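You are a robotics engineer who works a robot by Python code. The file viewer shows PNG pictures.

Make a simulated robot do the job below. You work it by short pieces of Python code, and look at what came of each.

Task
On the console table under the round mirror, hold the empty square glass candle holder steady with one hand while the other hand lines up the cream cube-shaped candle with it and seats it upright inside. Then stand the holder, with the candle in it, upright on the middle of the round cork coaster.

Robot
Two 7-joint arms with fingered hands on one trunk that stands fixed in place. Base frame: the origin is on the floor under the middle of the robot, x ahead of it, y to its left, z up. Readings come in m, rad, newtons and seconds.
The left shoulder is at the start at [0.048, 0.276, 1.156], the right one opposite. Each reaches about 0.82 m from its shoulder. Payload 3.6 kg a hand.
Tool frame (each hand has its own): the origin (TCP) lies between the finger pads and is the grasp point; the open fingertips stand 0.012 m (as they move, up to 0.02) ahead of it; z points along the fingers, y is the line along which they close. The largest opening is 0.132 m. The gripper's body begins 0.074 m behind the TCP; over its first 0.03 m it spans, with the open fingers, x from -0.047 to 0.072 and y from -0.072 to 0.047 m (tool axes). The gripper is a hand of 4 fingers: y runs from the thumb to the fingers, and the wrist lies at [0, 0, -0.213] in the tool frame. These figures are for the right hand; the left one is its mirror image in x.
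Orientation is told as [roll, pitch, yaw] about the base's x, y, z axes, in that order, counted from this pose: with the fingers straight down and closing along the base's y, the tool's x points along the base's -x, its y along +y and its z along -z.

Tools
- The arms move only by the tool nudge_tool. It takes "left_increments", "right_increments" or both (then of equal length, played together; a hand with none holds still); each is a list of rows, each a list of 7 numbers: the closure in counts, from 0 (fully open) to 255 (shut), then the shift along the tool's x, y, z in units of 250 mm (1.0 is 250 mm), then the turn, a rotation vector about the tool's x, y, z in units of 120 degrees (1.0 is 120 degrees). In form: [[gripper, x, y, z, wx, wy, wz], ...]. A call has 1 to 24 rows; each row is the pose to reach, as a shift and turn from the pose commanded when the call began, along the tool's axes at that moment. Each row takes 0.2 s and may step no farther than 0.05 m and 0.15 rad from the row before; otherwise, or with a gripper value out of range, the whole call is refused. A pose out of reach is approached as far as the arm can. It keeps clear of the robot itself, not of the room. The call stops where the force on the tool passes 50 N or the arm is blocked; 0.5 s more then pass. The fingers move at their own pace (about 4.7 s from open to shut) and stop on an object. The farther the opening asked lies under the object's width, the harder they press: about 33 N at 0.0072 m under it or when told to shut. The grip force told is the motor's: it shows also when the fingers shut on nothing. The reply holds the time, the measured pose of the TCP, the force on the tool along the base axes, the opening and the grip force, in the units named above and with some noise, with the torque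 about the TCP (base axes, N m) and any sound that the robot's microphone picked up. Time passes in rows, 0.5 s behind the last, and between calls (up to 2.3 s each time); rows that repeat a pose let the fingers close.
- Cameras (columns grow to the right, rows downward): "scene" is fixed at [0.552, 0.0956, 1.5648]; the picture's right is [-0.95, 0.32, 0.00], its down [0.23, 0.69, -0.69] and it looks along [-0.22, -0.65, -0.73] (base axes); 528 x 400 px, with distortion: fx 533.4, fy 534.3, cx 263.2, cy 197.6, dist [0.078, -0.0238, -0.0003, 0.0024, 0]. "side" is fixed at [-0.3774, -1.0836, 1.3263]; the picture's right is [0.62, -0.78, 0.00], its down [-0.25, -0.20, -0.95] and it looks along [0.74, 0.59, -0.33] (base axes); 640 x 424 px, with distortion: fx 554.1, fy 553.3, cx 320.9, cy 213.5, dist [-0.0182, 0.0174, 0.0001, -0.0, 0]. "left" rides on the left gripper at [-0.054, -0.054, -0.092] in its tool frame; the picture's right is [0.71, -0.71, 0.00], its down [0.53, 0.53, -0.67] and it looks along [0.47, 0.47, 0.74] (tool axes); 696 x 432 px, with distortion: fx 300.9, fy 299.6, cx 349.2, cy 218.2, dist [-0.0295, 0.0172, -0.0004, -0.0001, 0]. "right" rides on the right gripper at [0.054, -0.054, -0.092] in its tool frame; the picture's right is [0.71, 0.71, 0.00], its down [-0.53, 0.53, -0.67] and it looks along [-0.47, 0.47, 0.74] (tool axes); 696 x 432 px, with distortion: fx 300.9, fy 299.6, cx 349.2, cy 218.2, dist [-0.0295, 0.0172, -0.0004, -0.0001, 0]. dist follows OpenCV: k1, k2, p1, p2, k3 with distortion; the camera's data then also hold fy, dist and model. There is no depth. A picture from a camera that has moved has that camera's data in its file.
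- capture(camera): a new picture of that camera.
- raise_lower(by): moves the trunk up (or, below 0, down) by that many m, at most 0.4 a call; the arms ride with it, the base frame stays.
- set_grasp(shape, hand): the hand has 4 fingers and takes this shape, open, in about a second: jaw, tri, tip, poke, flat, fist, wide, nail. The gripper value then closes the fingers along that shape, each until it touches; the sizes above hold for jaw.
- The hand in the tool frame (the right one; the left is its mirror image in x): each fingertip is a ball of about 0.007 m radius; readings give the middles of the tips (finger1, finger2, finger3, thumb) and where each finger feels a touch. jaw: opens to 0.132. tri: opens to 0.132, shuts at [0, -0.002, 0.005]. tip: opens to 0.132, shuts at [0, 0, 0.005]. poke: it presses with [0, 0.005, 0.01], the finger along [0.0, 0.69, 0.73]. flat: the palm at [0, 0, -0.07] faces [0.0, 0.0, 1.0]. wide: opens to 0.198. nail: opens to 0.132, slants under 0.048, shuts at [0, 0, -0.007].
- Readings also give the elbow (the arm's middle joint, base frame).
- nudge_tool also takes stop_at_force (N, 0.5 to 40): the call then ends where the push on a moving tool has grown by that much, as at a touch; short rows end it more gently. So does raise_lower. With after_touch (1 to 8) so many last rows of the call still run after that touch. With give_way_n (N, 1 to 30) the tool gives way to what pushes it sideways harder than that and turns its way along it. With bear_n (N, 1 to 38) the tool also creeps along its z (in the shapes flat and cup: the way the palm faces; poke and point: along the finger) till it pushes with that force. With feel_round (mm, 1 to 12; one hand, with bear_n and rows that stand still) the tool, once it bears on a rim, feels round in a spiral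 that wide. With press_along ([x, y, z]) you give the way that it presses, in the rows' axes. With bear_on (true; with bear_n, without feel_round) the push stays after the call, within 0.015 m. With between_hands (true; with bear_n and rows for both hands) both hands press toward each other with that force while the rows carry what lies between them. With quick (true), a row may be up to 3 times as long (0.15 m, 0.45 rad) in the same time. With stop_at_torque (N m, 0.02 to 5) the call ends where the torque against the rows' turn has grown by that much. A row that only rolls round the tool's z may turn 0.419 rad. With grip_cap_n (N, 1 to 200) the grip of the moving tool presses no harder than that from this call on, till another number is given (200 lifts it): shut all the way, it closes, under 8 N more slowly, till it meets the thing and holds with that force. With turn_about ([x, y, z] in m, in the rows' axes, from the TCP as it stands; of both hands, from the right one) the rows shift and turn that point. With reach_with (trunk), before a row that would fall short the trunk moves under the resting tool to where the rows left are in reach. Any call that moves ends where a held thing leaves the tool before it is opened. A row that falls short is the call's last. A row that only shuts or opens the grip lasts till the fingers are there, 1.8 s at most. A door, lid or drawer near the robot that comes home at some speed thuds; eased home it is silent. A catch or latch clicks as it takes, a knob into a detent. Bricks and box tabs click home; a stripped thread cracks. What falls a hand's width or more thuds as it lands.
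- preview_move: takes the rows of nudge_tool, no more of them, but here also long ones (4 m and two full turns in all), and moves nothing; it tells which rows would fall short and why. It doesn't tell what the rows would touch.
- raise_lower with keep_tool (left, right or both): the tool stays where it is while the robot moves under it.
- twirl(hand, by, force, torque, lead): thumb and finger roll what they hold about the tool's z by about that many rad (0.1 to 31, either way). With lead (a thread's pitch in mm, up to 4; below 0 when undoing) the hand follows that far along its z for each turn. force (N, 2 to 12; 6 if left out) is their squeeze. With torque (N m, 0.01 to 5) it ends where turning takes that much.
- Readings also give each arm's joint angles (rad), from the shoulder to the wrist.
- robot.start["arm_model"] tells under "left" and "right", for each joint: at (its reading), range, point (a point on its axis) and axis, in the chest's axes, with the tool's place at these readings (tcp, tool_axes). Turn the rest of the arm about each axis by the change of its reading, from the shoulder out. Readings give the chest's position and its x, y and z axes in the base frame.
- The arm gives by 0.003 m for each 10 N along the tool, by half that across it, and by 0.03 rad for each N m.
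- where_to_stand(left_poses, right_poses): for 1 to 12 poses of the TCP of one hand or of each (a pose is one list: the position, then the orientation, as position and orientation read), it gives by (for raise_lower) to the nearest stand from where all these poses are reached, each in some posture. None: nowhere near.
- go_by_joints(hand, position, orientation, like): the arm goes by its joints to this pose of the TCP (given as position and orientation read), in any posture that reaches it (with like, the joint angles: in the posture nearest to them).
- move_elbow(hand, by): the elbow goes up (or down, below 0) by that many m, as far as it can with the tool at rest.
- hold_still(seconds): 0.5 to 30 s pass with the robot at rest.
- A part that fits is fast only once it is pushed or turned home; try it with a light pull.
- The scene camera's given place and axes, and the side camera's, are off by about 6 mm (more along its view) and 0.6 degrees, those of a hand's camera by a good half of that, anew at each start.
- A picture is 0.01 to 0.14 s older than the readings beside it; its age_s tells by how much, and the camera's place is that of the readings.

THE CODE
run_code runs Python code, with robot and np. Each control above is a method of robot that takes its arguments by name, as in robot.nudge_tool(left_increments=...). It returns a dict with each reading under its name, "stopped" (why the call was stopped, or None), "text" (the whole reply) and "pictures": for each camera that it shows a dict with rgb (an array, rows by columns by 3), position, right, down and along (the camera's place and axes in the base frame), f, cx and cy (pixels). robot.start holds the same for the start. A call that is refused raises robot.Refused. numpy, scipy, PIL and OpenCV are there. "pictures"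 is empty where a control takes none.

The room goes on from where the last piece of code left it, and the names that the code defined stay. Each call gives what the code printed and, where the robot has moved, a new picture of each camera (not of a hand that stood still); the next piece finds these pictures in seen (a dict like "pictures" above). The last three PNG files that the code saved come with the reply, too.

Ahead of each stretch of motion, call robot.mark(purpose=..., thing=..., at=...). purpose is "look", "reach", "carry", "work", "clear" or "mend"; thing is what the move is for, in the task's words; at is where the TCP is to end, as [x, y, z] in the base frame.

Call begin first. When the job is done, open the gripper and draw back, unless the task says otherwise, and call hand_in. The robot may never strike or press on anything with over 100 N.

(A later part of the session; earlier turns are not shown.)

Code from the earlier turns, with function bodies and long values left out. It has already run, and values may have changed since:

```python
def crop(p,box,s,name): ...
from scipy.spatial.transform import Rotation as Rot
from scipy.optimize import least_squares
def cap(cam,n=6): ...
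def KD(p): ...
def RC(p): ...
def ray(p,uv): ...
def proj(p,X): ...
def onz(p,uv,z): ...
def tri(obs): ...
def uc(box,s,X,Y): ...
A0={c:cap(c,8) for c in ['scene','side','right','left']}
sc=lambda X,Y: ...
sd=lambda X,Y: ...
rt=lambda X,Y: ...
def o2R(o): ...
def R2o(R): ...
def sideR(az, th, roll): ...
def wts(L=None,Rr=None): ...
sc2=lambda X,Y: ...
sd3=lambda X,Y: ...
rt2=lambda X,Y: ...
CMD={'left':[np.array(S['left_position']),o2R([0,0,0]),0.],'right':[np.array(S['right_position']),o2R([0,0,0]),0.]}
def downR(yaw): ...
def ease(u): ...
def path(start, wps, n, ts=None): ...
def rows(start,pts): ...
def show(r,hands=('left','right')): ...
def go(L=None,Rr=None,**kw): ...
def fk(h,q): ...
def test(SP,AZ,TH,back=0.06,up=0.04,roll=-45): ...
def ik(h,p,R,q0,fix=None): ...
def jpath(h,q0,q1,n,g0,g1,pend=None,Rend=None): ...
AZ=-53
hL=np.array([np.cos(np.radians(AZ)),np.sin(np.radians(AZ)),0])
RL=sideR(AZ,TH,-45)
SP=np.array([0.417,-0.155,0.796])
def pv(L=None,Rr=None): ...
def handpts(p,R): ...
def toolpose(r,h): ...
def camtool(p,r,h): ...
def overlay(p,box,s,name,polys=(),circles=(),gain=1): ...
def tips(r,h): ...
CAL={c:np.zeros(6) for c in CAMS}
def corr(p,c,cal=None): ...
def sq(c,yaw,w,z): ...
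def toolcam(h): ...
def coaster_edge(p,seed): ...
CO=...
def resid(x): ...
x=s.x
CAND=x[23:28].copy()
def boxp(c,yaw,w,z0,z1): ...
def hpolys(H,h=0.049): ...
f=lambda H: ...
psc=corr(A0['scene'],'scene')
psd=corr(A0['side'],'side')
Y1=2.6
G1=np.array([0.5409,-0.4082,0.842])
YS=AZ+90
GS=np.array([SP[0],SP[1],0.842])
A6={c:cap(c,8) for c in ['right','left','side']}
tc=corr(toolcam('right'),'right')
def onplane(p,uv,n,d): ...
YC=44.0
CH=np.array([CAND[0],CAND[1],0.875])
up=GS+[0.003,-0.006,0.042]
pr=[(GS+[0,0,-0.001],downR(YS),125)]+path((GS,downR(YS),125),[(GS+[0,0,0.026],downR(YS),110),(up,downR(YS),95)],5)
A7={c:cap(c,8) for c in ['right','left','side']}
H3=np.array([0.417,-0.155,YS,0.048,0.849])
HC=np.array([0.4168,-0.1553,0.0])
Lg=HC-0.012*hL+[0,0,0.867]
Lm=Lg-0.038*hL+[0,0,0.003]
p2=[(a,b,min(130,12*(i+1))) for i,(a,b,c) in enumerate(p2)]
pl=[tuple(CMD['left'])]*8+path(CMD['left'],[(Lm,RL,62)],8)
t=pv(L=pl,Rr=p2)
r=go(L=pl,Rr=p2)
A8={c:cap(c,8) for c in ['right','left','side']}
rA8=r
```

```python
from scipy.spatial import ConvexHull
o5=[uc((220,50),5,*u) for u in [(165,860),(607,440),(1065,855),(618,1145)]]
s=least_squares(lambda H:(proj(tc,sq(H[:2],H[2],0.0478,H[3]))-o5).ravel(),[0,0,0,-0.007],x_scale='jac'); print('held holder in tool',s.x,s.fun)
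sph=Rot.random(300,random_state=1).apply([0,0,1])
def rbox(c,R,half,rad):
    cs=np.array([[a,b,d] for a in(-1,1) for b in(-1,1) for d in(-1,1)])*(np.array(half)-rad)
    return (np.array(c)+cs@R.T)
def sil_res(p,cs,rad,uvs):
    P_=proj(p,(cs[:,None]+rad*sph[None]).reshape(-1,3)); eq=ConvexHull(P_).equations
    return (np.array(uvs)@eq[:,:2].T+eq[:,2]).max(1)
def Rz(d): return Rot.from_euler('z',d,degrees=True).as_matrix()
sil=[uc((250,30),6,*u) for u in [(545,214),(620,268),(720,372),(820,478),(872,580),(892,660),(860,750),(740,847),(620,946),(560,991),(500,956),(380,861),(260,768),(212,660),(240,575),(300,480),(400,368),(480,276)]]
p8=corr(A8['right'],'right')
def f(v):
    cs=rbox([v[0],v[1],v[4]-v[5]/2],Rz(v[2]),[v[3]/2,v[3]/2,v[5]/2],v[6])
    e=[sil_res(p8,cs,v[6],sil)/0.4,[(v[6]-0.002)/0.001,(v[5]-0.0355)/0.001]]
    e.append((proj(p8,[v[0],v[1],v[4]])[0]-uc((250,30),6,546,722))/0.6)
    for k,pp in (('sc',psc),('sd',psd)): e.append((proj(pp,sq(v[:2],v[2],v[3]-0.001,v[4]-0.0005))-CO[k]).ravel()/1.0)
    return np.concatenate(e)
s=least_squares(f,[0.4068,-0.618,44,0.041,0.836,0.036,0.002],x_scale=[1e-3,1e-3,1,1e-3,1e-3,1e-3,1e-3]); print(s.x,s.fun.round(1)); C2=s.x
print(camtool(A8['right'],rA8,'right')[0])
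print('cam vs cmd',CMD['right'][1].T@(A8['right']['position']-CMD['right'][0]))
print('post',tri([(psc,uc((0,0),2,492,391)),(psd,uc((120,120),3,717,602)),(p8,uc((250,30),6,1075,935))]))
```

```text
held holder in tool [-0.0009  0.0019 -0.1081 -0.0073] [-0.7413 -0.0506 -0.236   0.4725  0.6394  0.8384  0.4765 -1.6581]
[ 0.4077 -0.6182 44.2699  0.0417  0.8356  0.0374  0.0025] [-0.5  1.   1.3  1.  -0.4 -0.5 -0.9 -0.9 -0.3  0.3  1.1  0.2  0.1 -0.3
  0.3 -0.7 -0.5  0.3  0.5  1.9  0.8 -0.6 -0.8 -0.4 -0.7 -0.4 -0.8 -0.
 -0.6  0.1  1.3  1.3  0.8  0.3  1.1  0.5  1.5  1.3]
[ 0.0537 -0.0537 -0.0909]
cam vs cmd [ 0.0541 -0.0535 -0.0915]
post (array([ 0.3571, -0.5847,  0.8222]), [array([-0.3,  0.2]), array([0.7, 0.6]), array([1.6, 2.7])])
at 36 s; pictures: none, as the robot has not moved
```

```python
YC=44.3; GC=np.array([0.4075,-0.6186,0.8345])
pr=path(CMD['right'],[(GC+[0,0,0.018],downR(YC),145),(GC,downR(YC),147)],6)+[(GC,downR(YC),155),(GC,downR(YC),195)]
pl=path(CMD['left'],[(Lg,RL,66)],6)+[(Lg,RL,76),(Lg,RL,116)]
t=pv(L=pl,Rr=pr); print(t); assert t[0].startswith('every')
robot.mark(purpose='reach',thing='cream cube-shaped candle and square glass candle holder',at=GC.tolist())
r=go(L=pl,Rr=pr,grip_cap_n=9)
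A9={c:cap(c,8) for c in ['right','left','side']}; rA9=r
overlay(corr(A9['right'],'right'),(230,60,460,280),5,'b.png',boxp(C2[:2],C2[2],0.041,C2[4]-0.036,C2[4]))
overlay(corr(A9['left'],'left'),(200,40,560,320),4,'c.png',hpolys(H3),tips(r,'left'),gain=1.5)
```

```text
['every row is in reach']
left err [ 0.0003 -0.0004  0.0001] [-0.0019 -0.0007  0.0004]
right err [ 0.0006  0.0002 -0.0005] [ 0.0013 -0.0057 -0.0002]
stopped: None t 39.4
time: 39.4
left_position: [0.4099, -0.1461, 0.8671]
left_orientation: [1.353, -0.774, -2.342]
left_contact_force: [0.4, -0.1, 1.0]
left_mean force: [-0.03, -0.1, -0.19]
left_torque: [-0.05, 0.01, -0.01]
left_opening: 0.0687
left_finger_force: 2.2
left_shape: jaw
left_fingertips: [[-0.0306, 0.0, 0.0037], [-0.0009, 0.0308, 0.0038], [0.0412, -0.0011, 0.0056], [0.0, -0.0462, 0.0047]]
left_touch: [-, -, [0.0385, -0.0032, 0.0053], [0.0032, -0.043, 0.0048]]
left_joint angles: [0.911, 0.3, -1.454, 1.766, -0.56, -0.73, 2.309]
left_elbow: [0.2839, 0.3098, 0.9433]
right_position: [0.4081, -0.6184, 0.834]
right_orientation: [-0.003, -0.005, 0.773]
right_contact_force: [-0.5, 0.2, -1.1]
right_mean force: [-0.07, -0.25, 0.06]
right_torque: [0.03, 0.01, 0.0]
right_opening: 0.0388
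right_finger_force: 8.8
right_shape: tip
right_fingertips: [[0.0841, -0.0002, 0.0001], [-0.0003, 0.0263, 0.0052], [-0.0852, 0.0001, -0.0008], [0.0001, -0.025, 0.0051]]
right_touch: [-, [-0.0016, 0.0216, 0.005], -, [0.0005, -0.02, 0.0047]]
right_joint angles: [0.836, 1.566, -1.18, 1.353, 1.756, -1.176, -2.388]
right_elbow: [0.1369, -0.579, 1.1515]
left joints allow a turn about the tool's z of: [2.793, -2.443]
right joints allow a turn about the tool's z of: [5.411, -0.524]
trunk travel left (down, up): [-0.411, 0.265]
chest position: [0.0079, 0.0003, 1.1326]
chest axes: [[0.9994, 0.0, -0.0346], [0.0, 1.0, 0.0001], [0.0346, -0.0001, 0.9994]]
at 39 s; pictures: scene, right, left, side, b.png, c.png
```

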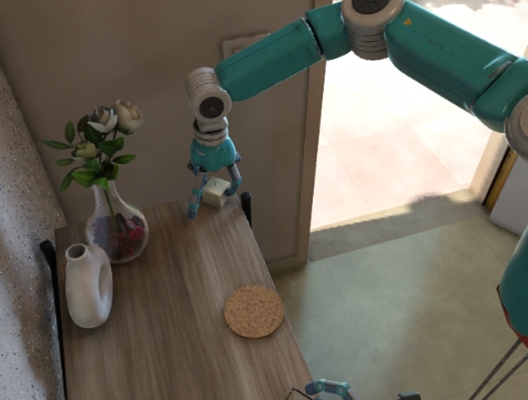

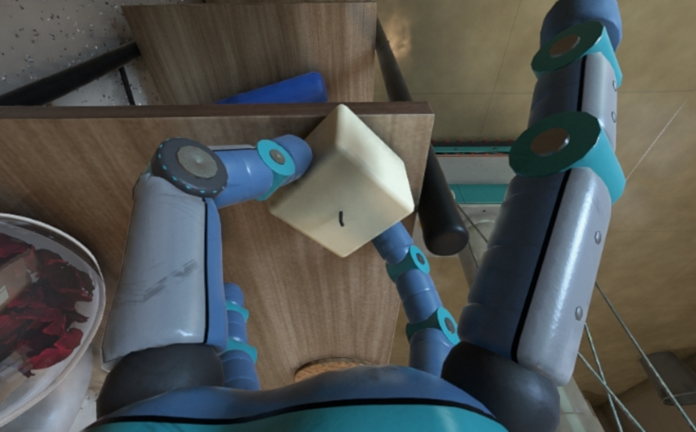

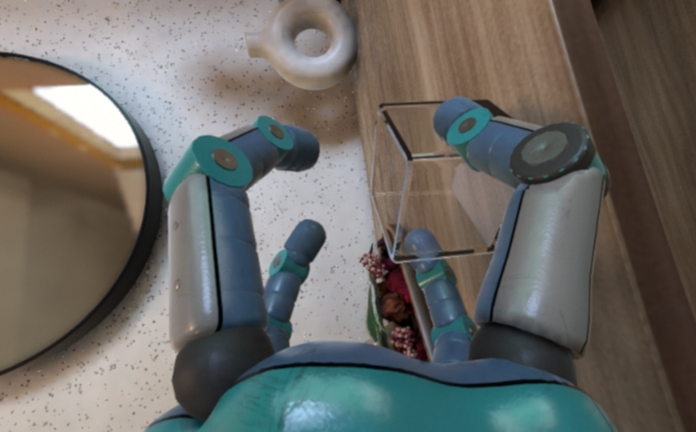

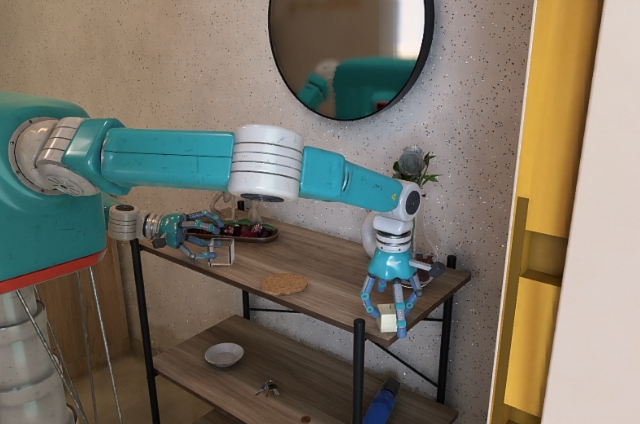

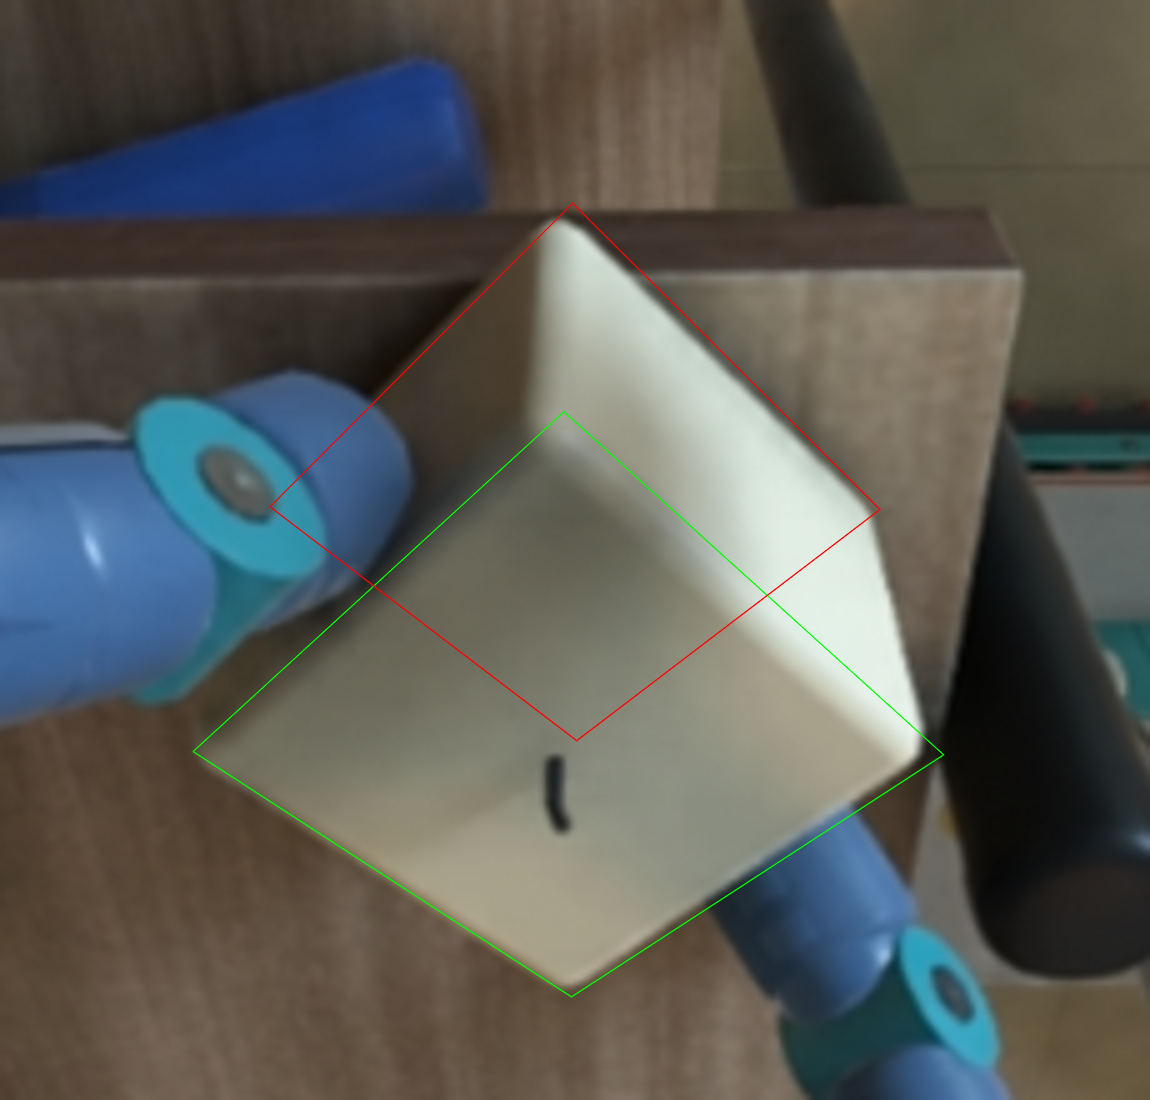

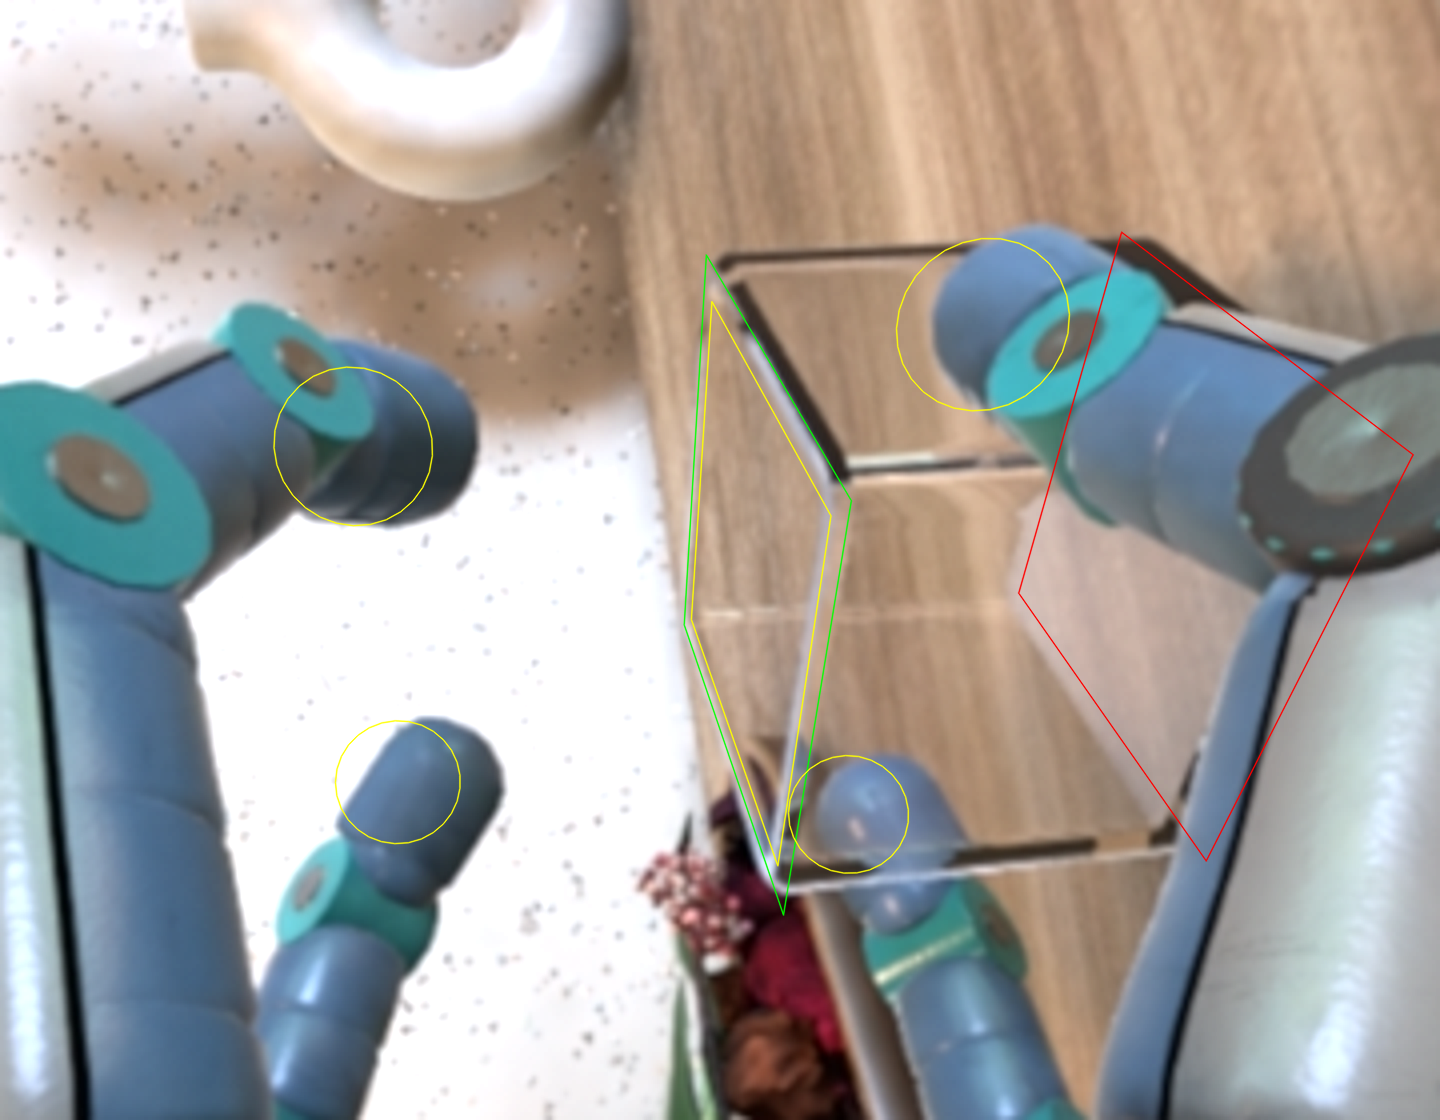

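```python
overlay(A0['left'],(120,20,600,330),3,'a.png',gain=1.5)
A9['scene']=cap('scene',8)
overlay(corr(A9['side'],'side'),(90,180,270,300),8,'b.png',hpolys(H3),tips(rA9,'left'),gain=1.5)
print('left post',onz(psd,uc((120,120),3,41,350),0.8222),'edge',[onz(psd,uc((120,120),3,*u),0.80) for u in [(60,372),(805,660)]],[onz(corr(A7['right'],'right'),u,0.80) for u in [(433,20),(425,230)]])
def lgrip(alpha,f=-0.0165,zp=0.839):
    R=sideR(AZ,90+alpha,-45); u=R@np.array([-1,1,0])/2**.5
    return HC+f*hL+[0,0,zp]+0.0325*u-0.005*R[:,2],R
for al in [12,15,18]:
    g,R=lgrip(al); pl=path(CMD['left'],[(g,R,70)],7)
    q,e=ik('left',g,R,np.array(rA9['left_joint angles']),(2,-1.5))
    print(al,g,pv(L=pl),q.round(2),fk('left',q)[2][[3,4,5]].round(3).tolist())
```

```text
left post [0.3557 0.1015 0.8222] edge [array([0.3674, 0.0958, 0.8   ]), array([ 0.3663, -0.6396,  0.8   ])] [array([ 0.3693, -0.205 ,  0.8   ]), array([ 0.3693, -0.0614,  0.8   ])]
12 [ 0.3999 -0.1328  0.8698] ['every row is in reach'] [ 0.77  0.27 -1.5   1.59 -1.4  -0.76  2.93] [[0.252, 0.31, 0.909], [0.273, 0.225, 0.868], [0.275, 0.033, 0.825]]
15 [ 0.3989 -0.1315  0.8691] ['every row is in reach'] [ 0.75  0.26 -1.5   1.55 -1.5  -0.79  3.  ] [[0.247, 0.307, 0.904], [0.269, 0.223, 0.861], [0.274, 0.032, 0.815]]
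18 [ 0.398  -0.1303  0.8684] ['left hand would fall short: row 7 (row 7: joint 7 at its end (1 is at the shoulder); short by 0.002 m and 0.052 rad; another posture of the arm reaches the last pose; with reach_with the robot looks for a place from which the rows are in reach)'] [ 0.73  0.25 -1.5   1.54 -1.54 -0.82  3.  ] [[0.242, 0.304, 0.899], [0.264, 0.22, 0.856], [0.27, 0.03, 0.811]]
at 39 s; pictures: scene, side, a.png, b.png
```

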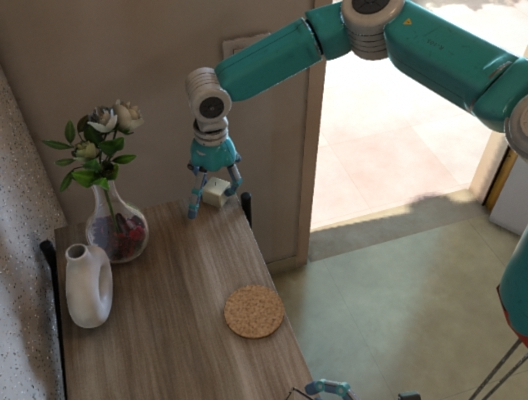

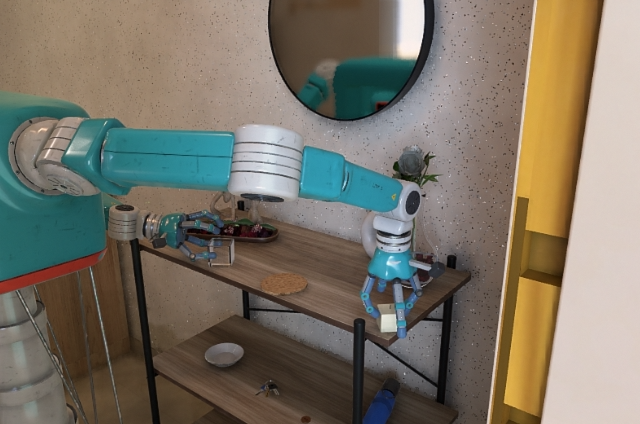

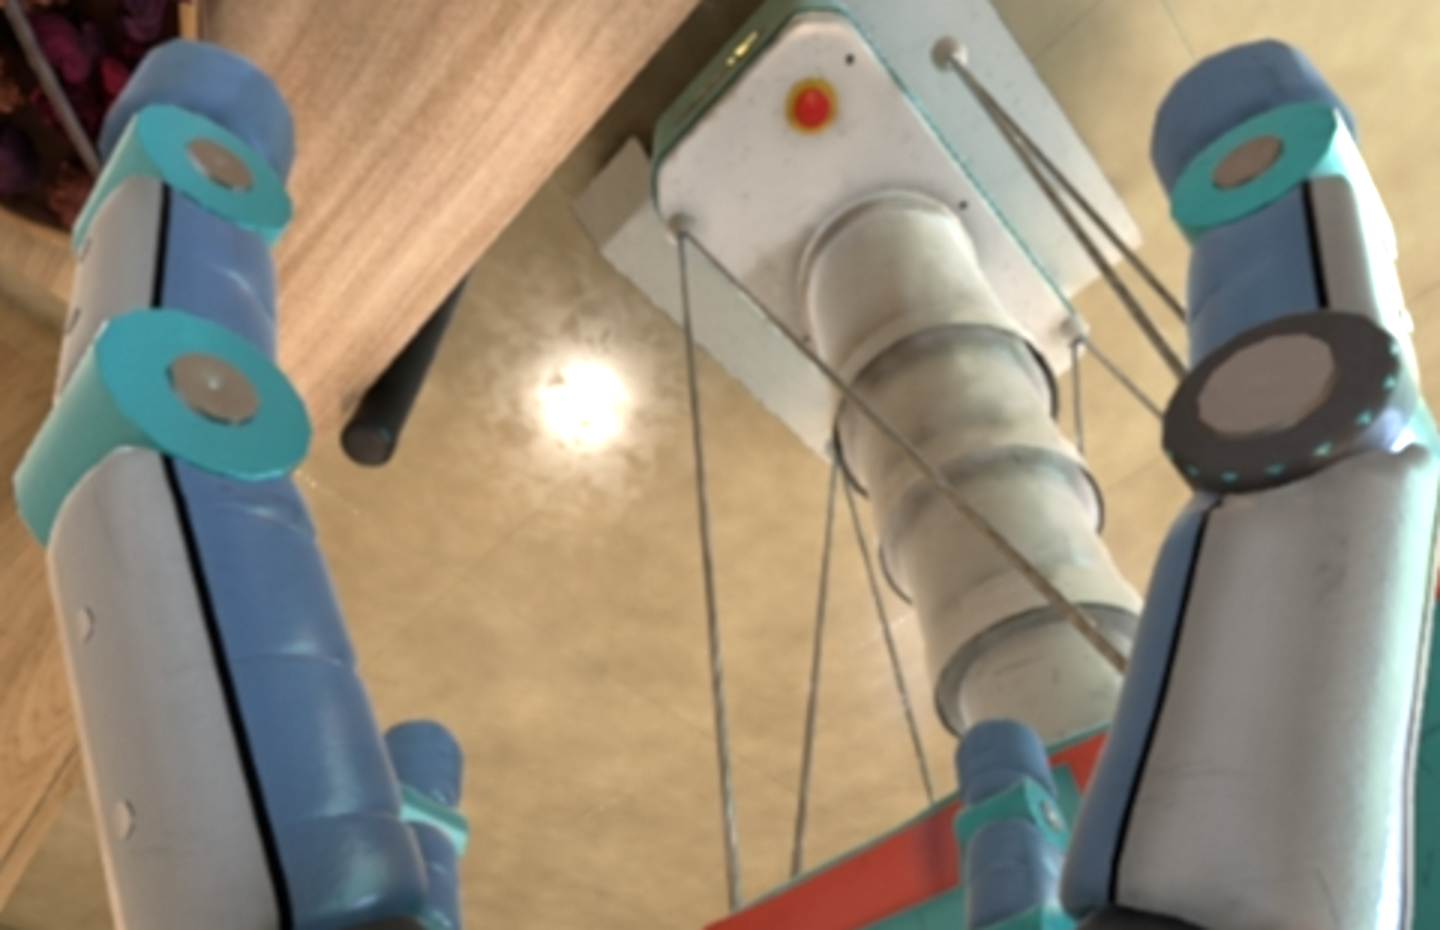

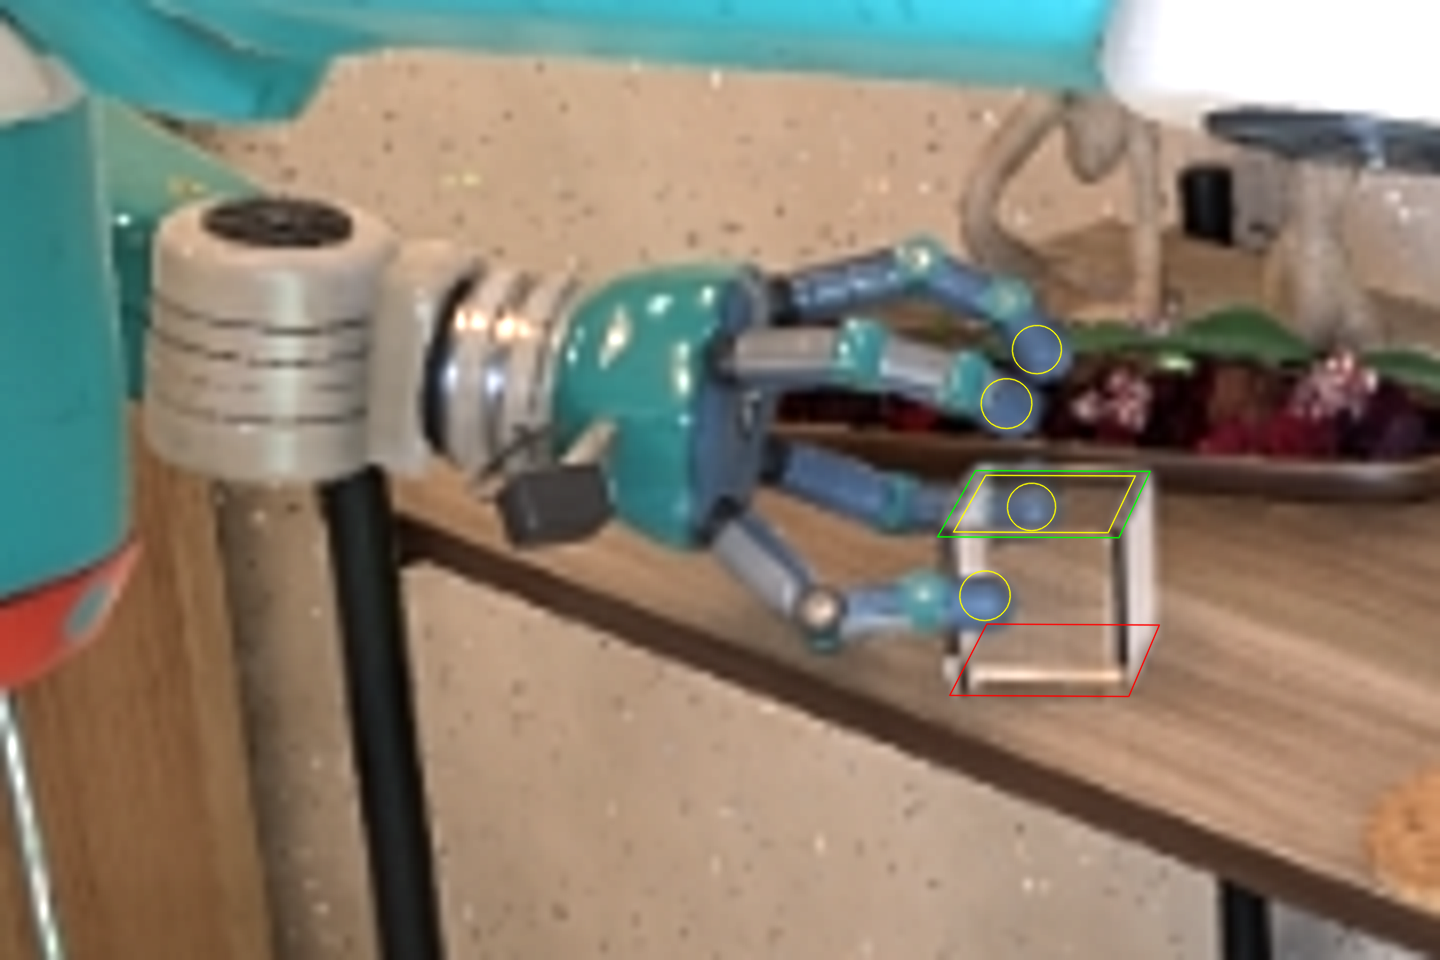

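```python
w_,r_,z_=x[32:35]
tl=toolcam('left')
LP=np.array([[-w_,-r_,z_],[-r_,-w_,z_],[r_,-w_,z_],[0,0.0728,0.005],[0.0728,0,0.005]])
LU=[uc((120,20),3,*u) for u in [(1247,161),(220,165),(1051,816),(421,760),(1001,760)]]
o8=[uc((300,20),5,*u) for u in [(358,318),(343,700),(430,915),(467,485)]]
o7=[uc((370,30),7,*u) for u in [(203,235),(157,718),(290,948),(366,395)]]
def f(v):
    H=v[6:]
    return np.r_[((proj(corr(tl,'left',v[:6]),LP)-LU)/np.array([0.7,0.7,0.7,1,1])[:,None]).ravel(),v[:6]/[.003,.003,.004,.004,.004,.004],
      (proj(corr(A8['left'],'left',v[:6]),sq(H[:2],H[2],0.0478,H[3]))-o8).ravel()/1.0,(proj(corr(A7['left'],'left',v[:6]),sq(H[:2],H[2],0.0478,H[3]))-o7).ravel()/1.0]
s=least_squares(f,np.r_[np.zeros(6),0.417,-0.155,37,0.849],x_scale='jac'); print(s.x,s.fun.round(1)); CAL['left']=s.x[:6]
o9=[uc((200,40),4,*u) for u in [(718,280),(694,618),(778,868),(838,495)]]
s=least_squares(lambda H:(proj(corr(A9['left'],'left'),sq(H[:2],H[2],0.0478,H[3]))-o9).ravel(),[0.417,-0.155,37,0.849],x_scale='jac'); print(s.x,s.fun.round(1))
tlc=corr(tl,'left')
print('thumb knuckle',onplane(tlc,(549,148),(1,0,0),-0.008))
g,R=lgrip(15)
for nm,pt,rad in [('knuckle th',[0,-0.061,-0.037],0.009),('knuckle f3',[0.061,0,-0.037],0.009),('lobe f3 front',[0.047,0,-0.08],0),('lobe f3 rear',[0.047,0,-0.105],0),('diag front',[0.033,-0.033,-0.08],0),('diag rear',[0.033,-0.033,-0.105],0),('flange',[0.024,-0.024,-0.13],0),('cam',[-0.054,-0.054,-0.092],0.015)]:
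    print(nm,g+R@np.array(pt)-[0,0,rad])
```

```text
[-0.0034  0.0008 -0.0023 -0.0014 -0.0042 -0.0002  0.4182 -0.1564 38.2213
  0.8515] [-0.4  0.7 -0.3 -0.6  0.8  0.6  0.2 -0.7  0.2 -0.6 -1.1  0.3 -0.6 -0.4
 -1.1 -0.   0.3 -0.3  0.3 -0.6  0.7  0.6  1.4 -0.4 -1.7  0.1 -1.1  0.4
 -0.7  0.1 -0.3  0.2]
[ 0.4203 -0.1566 37.6355  0.8514] [-1.2  0.3 -0.2 -0.7  1.3  0.1  0.   0.1]
thumb knuckle [-0.008  -0.0592 -0.0404]
knuckle th [ 0.3497 -0.1379  0.8089]
knuckle f3 [ 0.4186 -0.086   0.8089]
lobe f3 front [ 0.3841 -0.0567  0.8163]
lobe f3 rear [ 0.3696 -0.0374  0.8098]
diag front [ 0.3597 -0.0795  0.8033]
diag rear [ 0.3451 -0.0602  0.7968]
flange [ 0.3286 -0.0383  0.8027]
cam [ 0.2844 -0.1065  0.8303]
at 39 s; pictures: none, as the robot has not moved
```

```python
HC=np.array([0.4164,-0.1561,0.0])
Lg2,RL2=lgrip(15,f=-0.0165,zp=0.841)
SO=HC+0.072*hL+[0,0,0.893]
pr=path(CMD['right'],[(GC+[0.002,0.006,0.03],downR(YC),195),(np.array([0.445,-0.42,0.90]),downR(40),195),(SO,downR(YS),195)],17)
pl=[(Lg,RL,80)]*4+path((Lg,RL,80),[(Lg2+[0,0,0.001],RL2,80)],10)+[(Lg2,RL2,88),(Lg2,RL2,100),(Lg2,RL2,119)]
t=pv(L=pl,Rr=pr); print(t); assert t[0].startswith('every')
t=pv(Rr=pr+[(HC+[0,0,0.89],downR(YS),195),(HC+[0,0,0.845],downR(YS),195)]); print(t); assert t[0].startswith('every')
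robot.mark(purpose='carry',thing='cream cube-shaped candle',at=SO.tolist())
r=go(L=pl,Rr=pr)
B1={c:cap(c,8) for c in ['right','left','side']}; rB1=r
H3=np.array([HC[0],HC[1],YS,0.048,0.850])
overlay(corr(B1['side'],'side'),(120,170,300,290),8,'b.png',hpolys(H3),tips(r,'left'),gain=1.5)
overlay(corr(B1['left'],'left'),(200,0,560,320),4,'c.png',hpolys(H3),tips(r,'left'),gain=1.5)
```

```text
['every row is in reach']
['every row is in reach']
left err [ 0.0012  0.0002 -0.0001] [-0.0007 -0.0002 -0.0012]
right err [ 0.0005  0.0005 -0.0013] [-0.0014  0.0052  0.0032]
stopped: None t 43.3
time: 43.3
left_position: [0.3997, -0.1321, 0.871]
left_orientation: [1.934, -0.752, -2.751]
left_contact_force: [-0.2, 0.7, -0.3]
left_torque: [-0.01, 0.0, 0.01]
left_opening: 0.0761
left_finger_force: 6.9
left_shape: jaw
left_fingertips: [[-0.0431, -0.0001, 0.0046], [0.0003, 0.0436, 0.0059], [0.0457, 0.0, 0.0059], [0.0001, -0.0462, 0.0065]]
left_touch: [-, -, [0.0407, -0.0035, 0.005], [0.0037, -0.0422, 0.0057]]
left_joint angles: [0.654, 0.244, -1.381, 1.562, -1.599, -0.663, 2.995]
left_elbow: [0.2242, 0.3094, 0.8848]
right_position: [0.4602, -0.2131, 0.8917]
right_orientation: [0.002, 0.005, 0.649]
right_contact_force: [0.6, -0.2, -0.9]
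right_torque: [-0.02, 0.01, 0.0]
right_opening: 0.0391
right_finger_force: 9.7
right_shape: tip
right_fingertips: [[0.0753, -0.0005, 0.0041], [-0.0003, 0.0263, 0.0052], [-0.077, -0.0002, 0.0042], [0.0001, -0.025, 0.0051]]
right_touch: [-, [-0.0003, 0.0223, 0.0054], -, [0.0, -0.02, 0.0048]]
right_joint angles: [1.286, 0.946, -1.206, 1.798, 1.497, -1.524, -1.117]
right_elbow: [0.3016, -0.4569, 1.1229]
left joints allow a turn about the tool's z of: [6.283, 0.0]
right joints allow a turn about the tool's z of: [4.189, -1.745]
trunk travel left (down, up): [-0.411, 0.265]
chest position: [0.0082, 0.0006, 1.1315]
chest axes: [[0.9994, 0.0, -0.0355], [0.0, 1.0, 0.0001], [0.0355, -0.0001, 0.9994]]
at 43 s; pictures: scene, right, left, side, b.png, c.png
```

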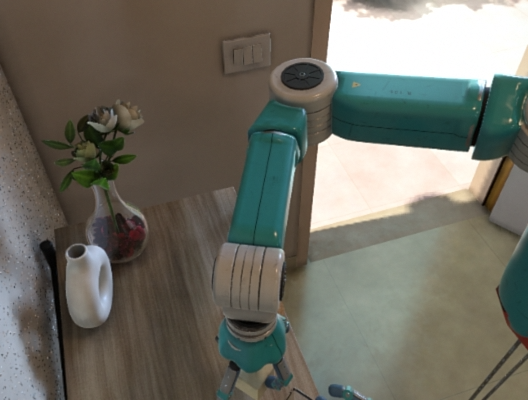

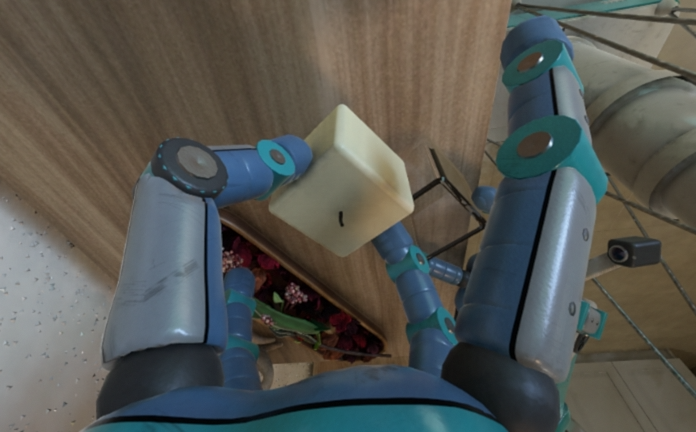

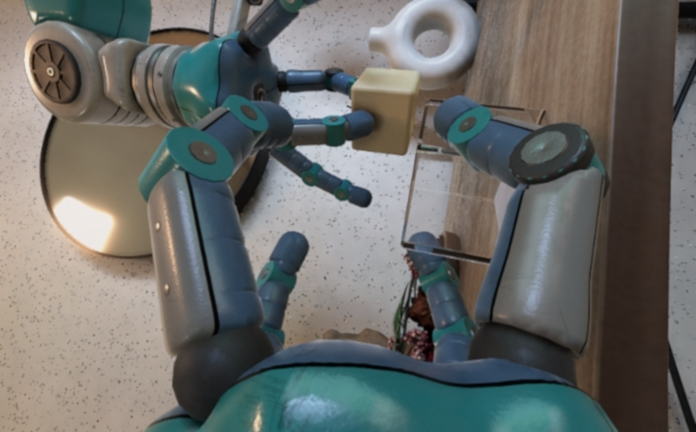

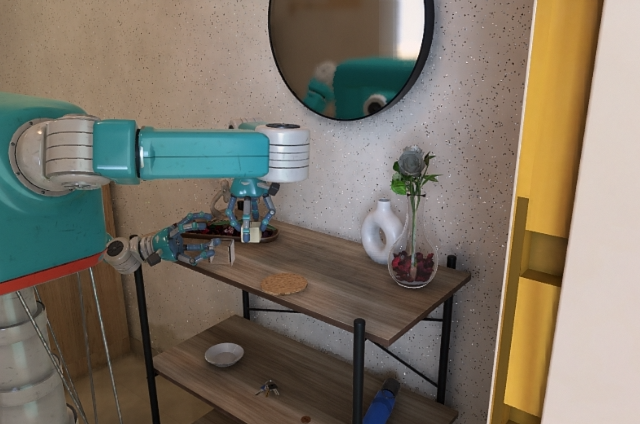

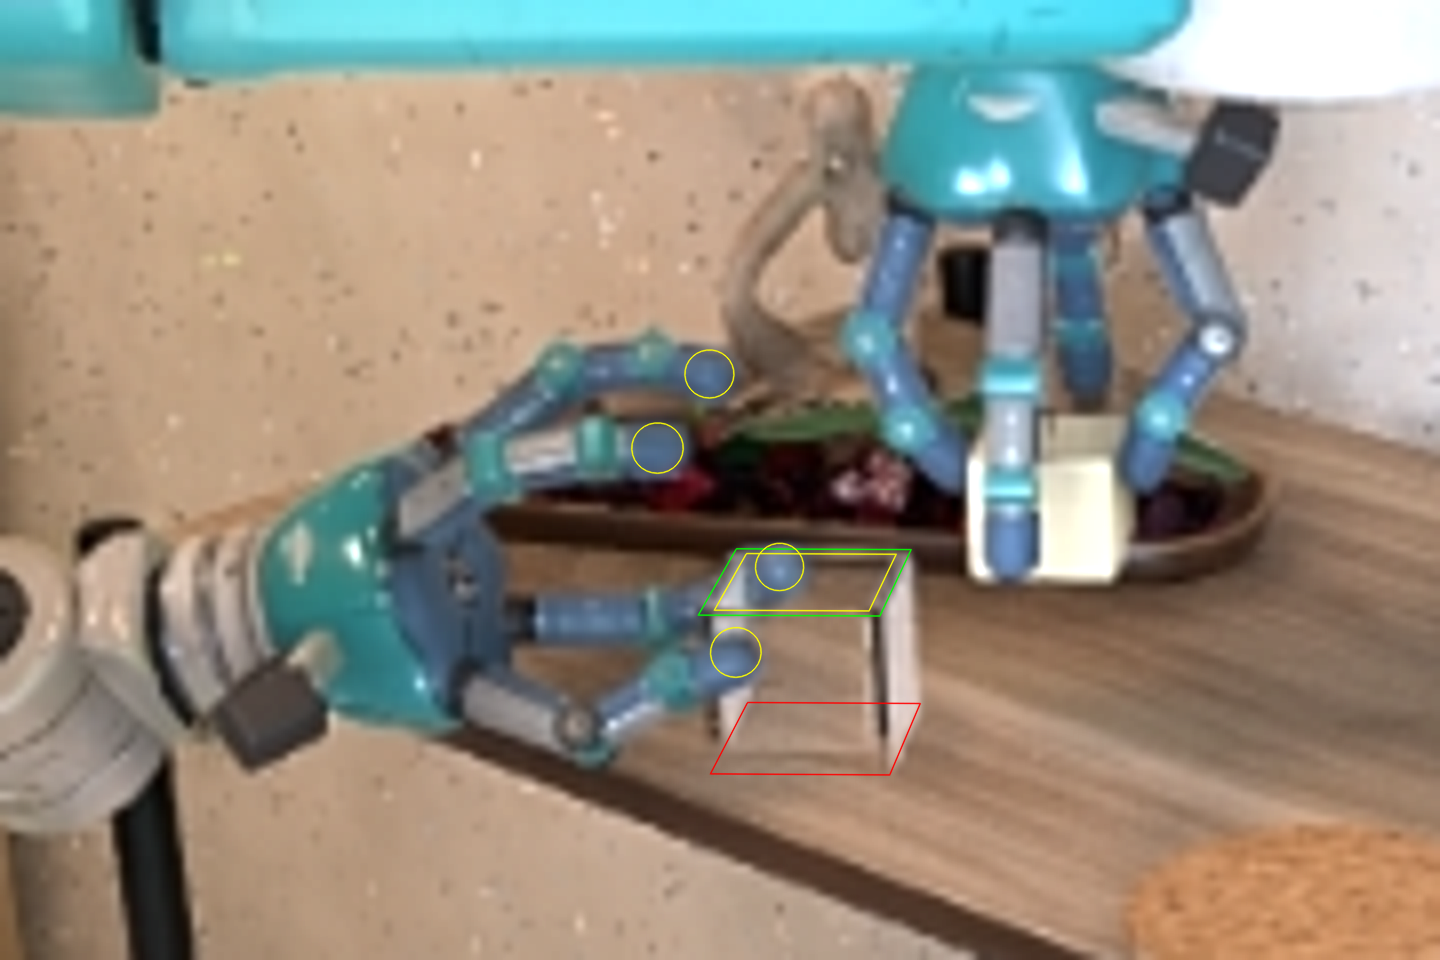

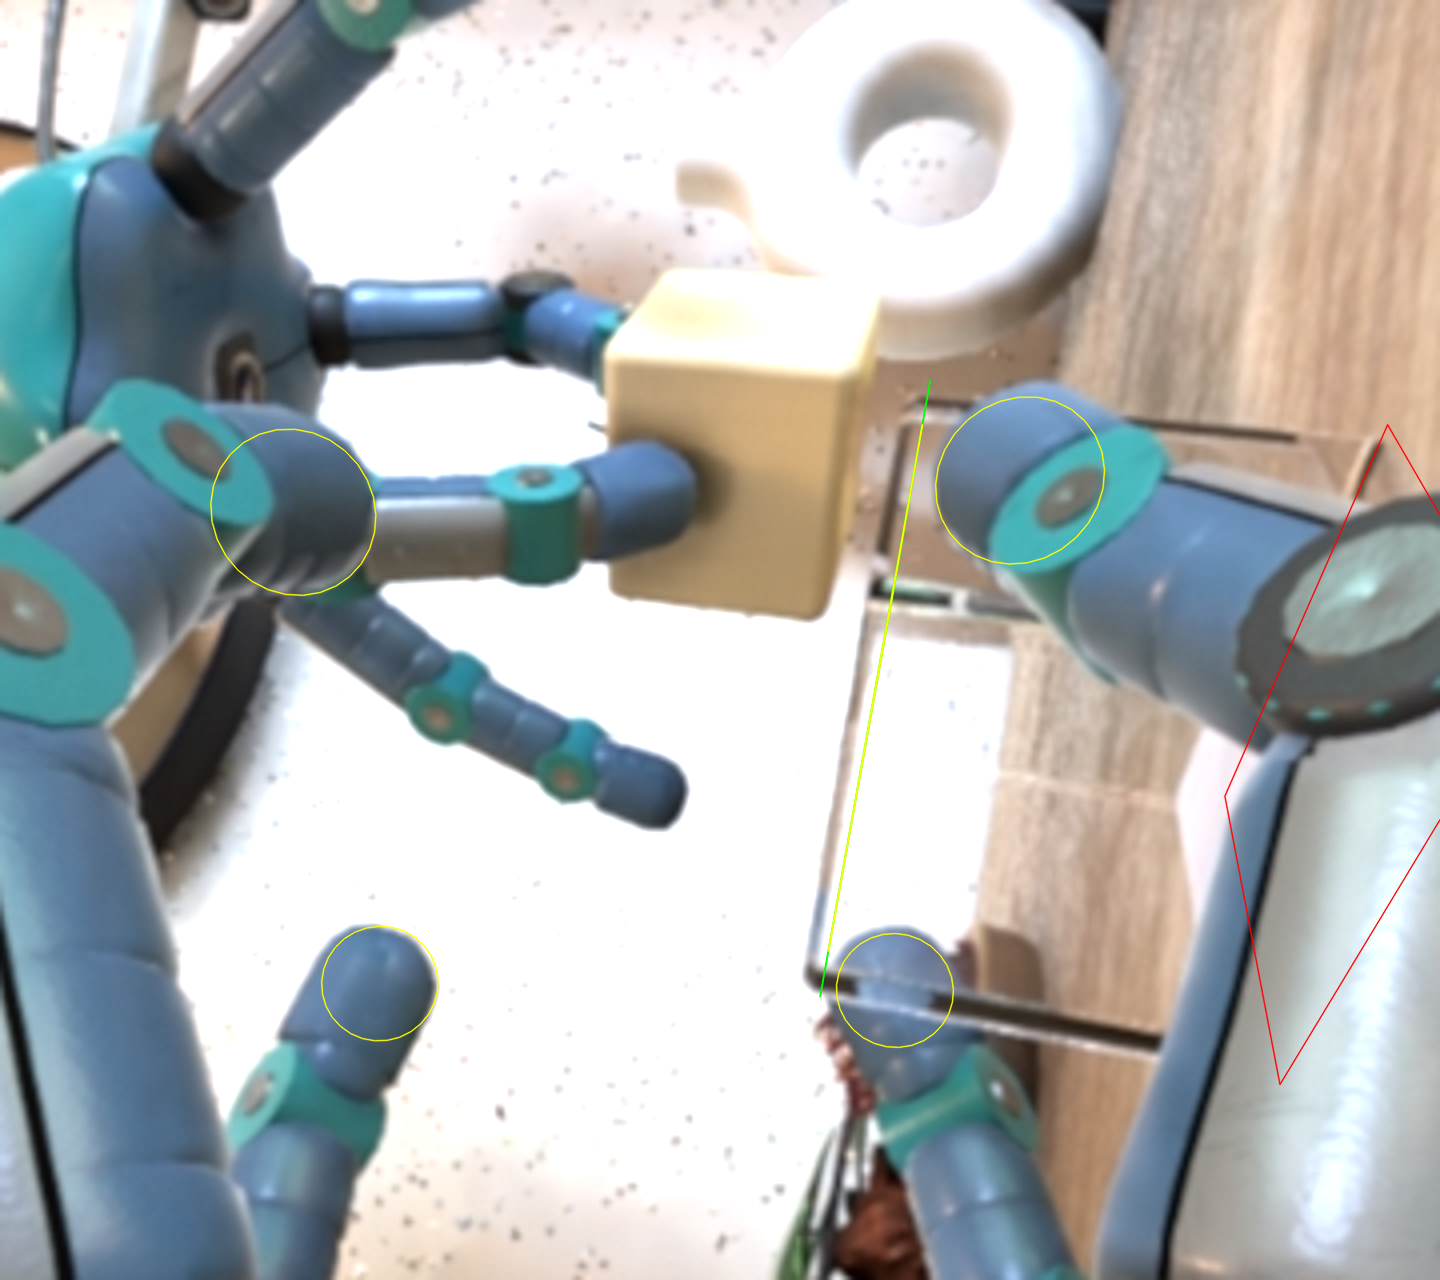

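```python
B2={c:cap(c,8) for c in ['right','left','side']}
print(np.abs(B2['left']['rgb'].astype(float)-B1['left']['rgb']).mean(), np.abs(B2['right']['rgb'].astype(float)-B1['right']['rgb']).mean())
overlay(corr(B2['right'],'right'),(255,90,515,290),6,'a.png',hpolys(H3),gain=1.4)
overlay(B2['left'],(230,50,570,290),5,'c.png',gain=1.3)
```

```text
0.3634957694763729 0.37097789839648077
at 43 s; pictures: a.png, c.png
```

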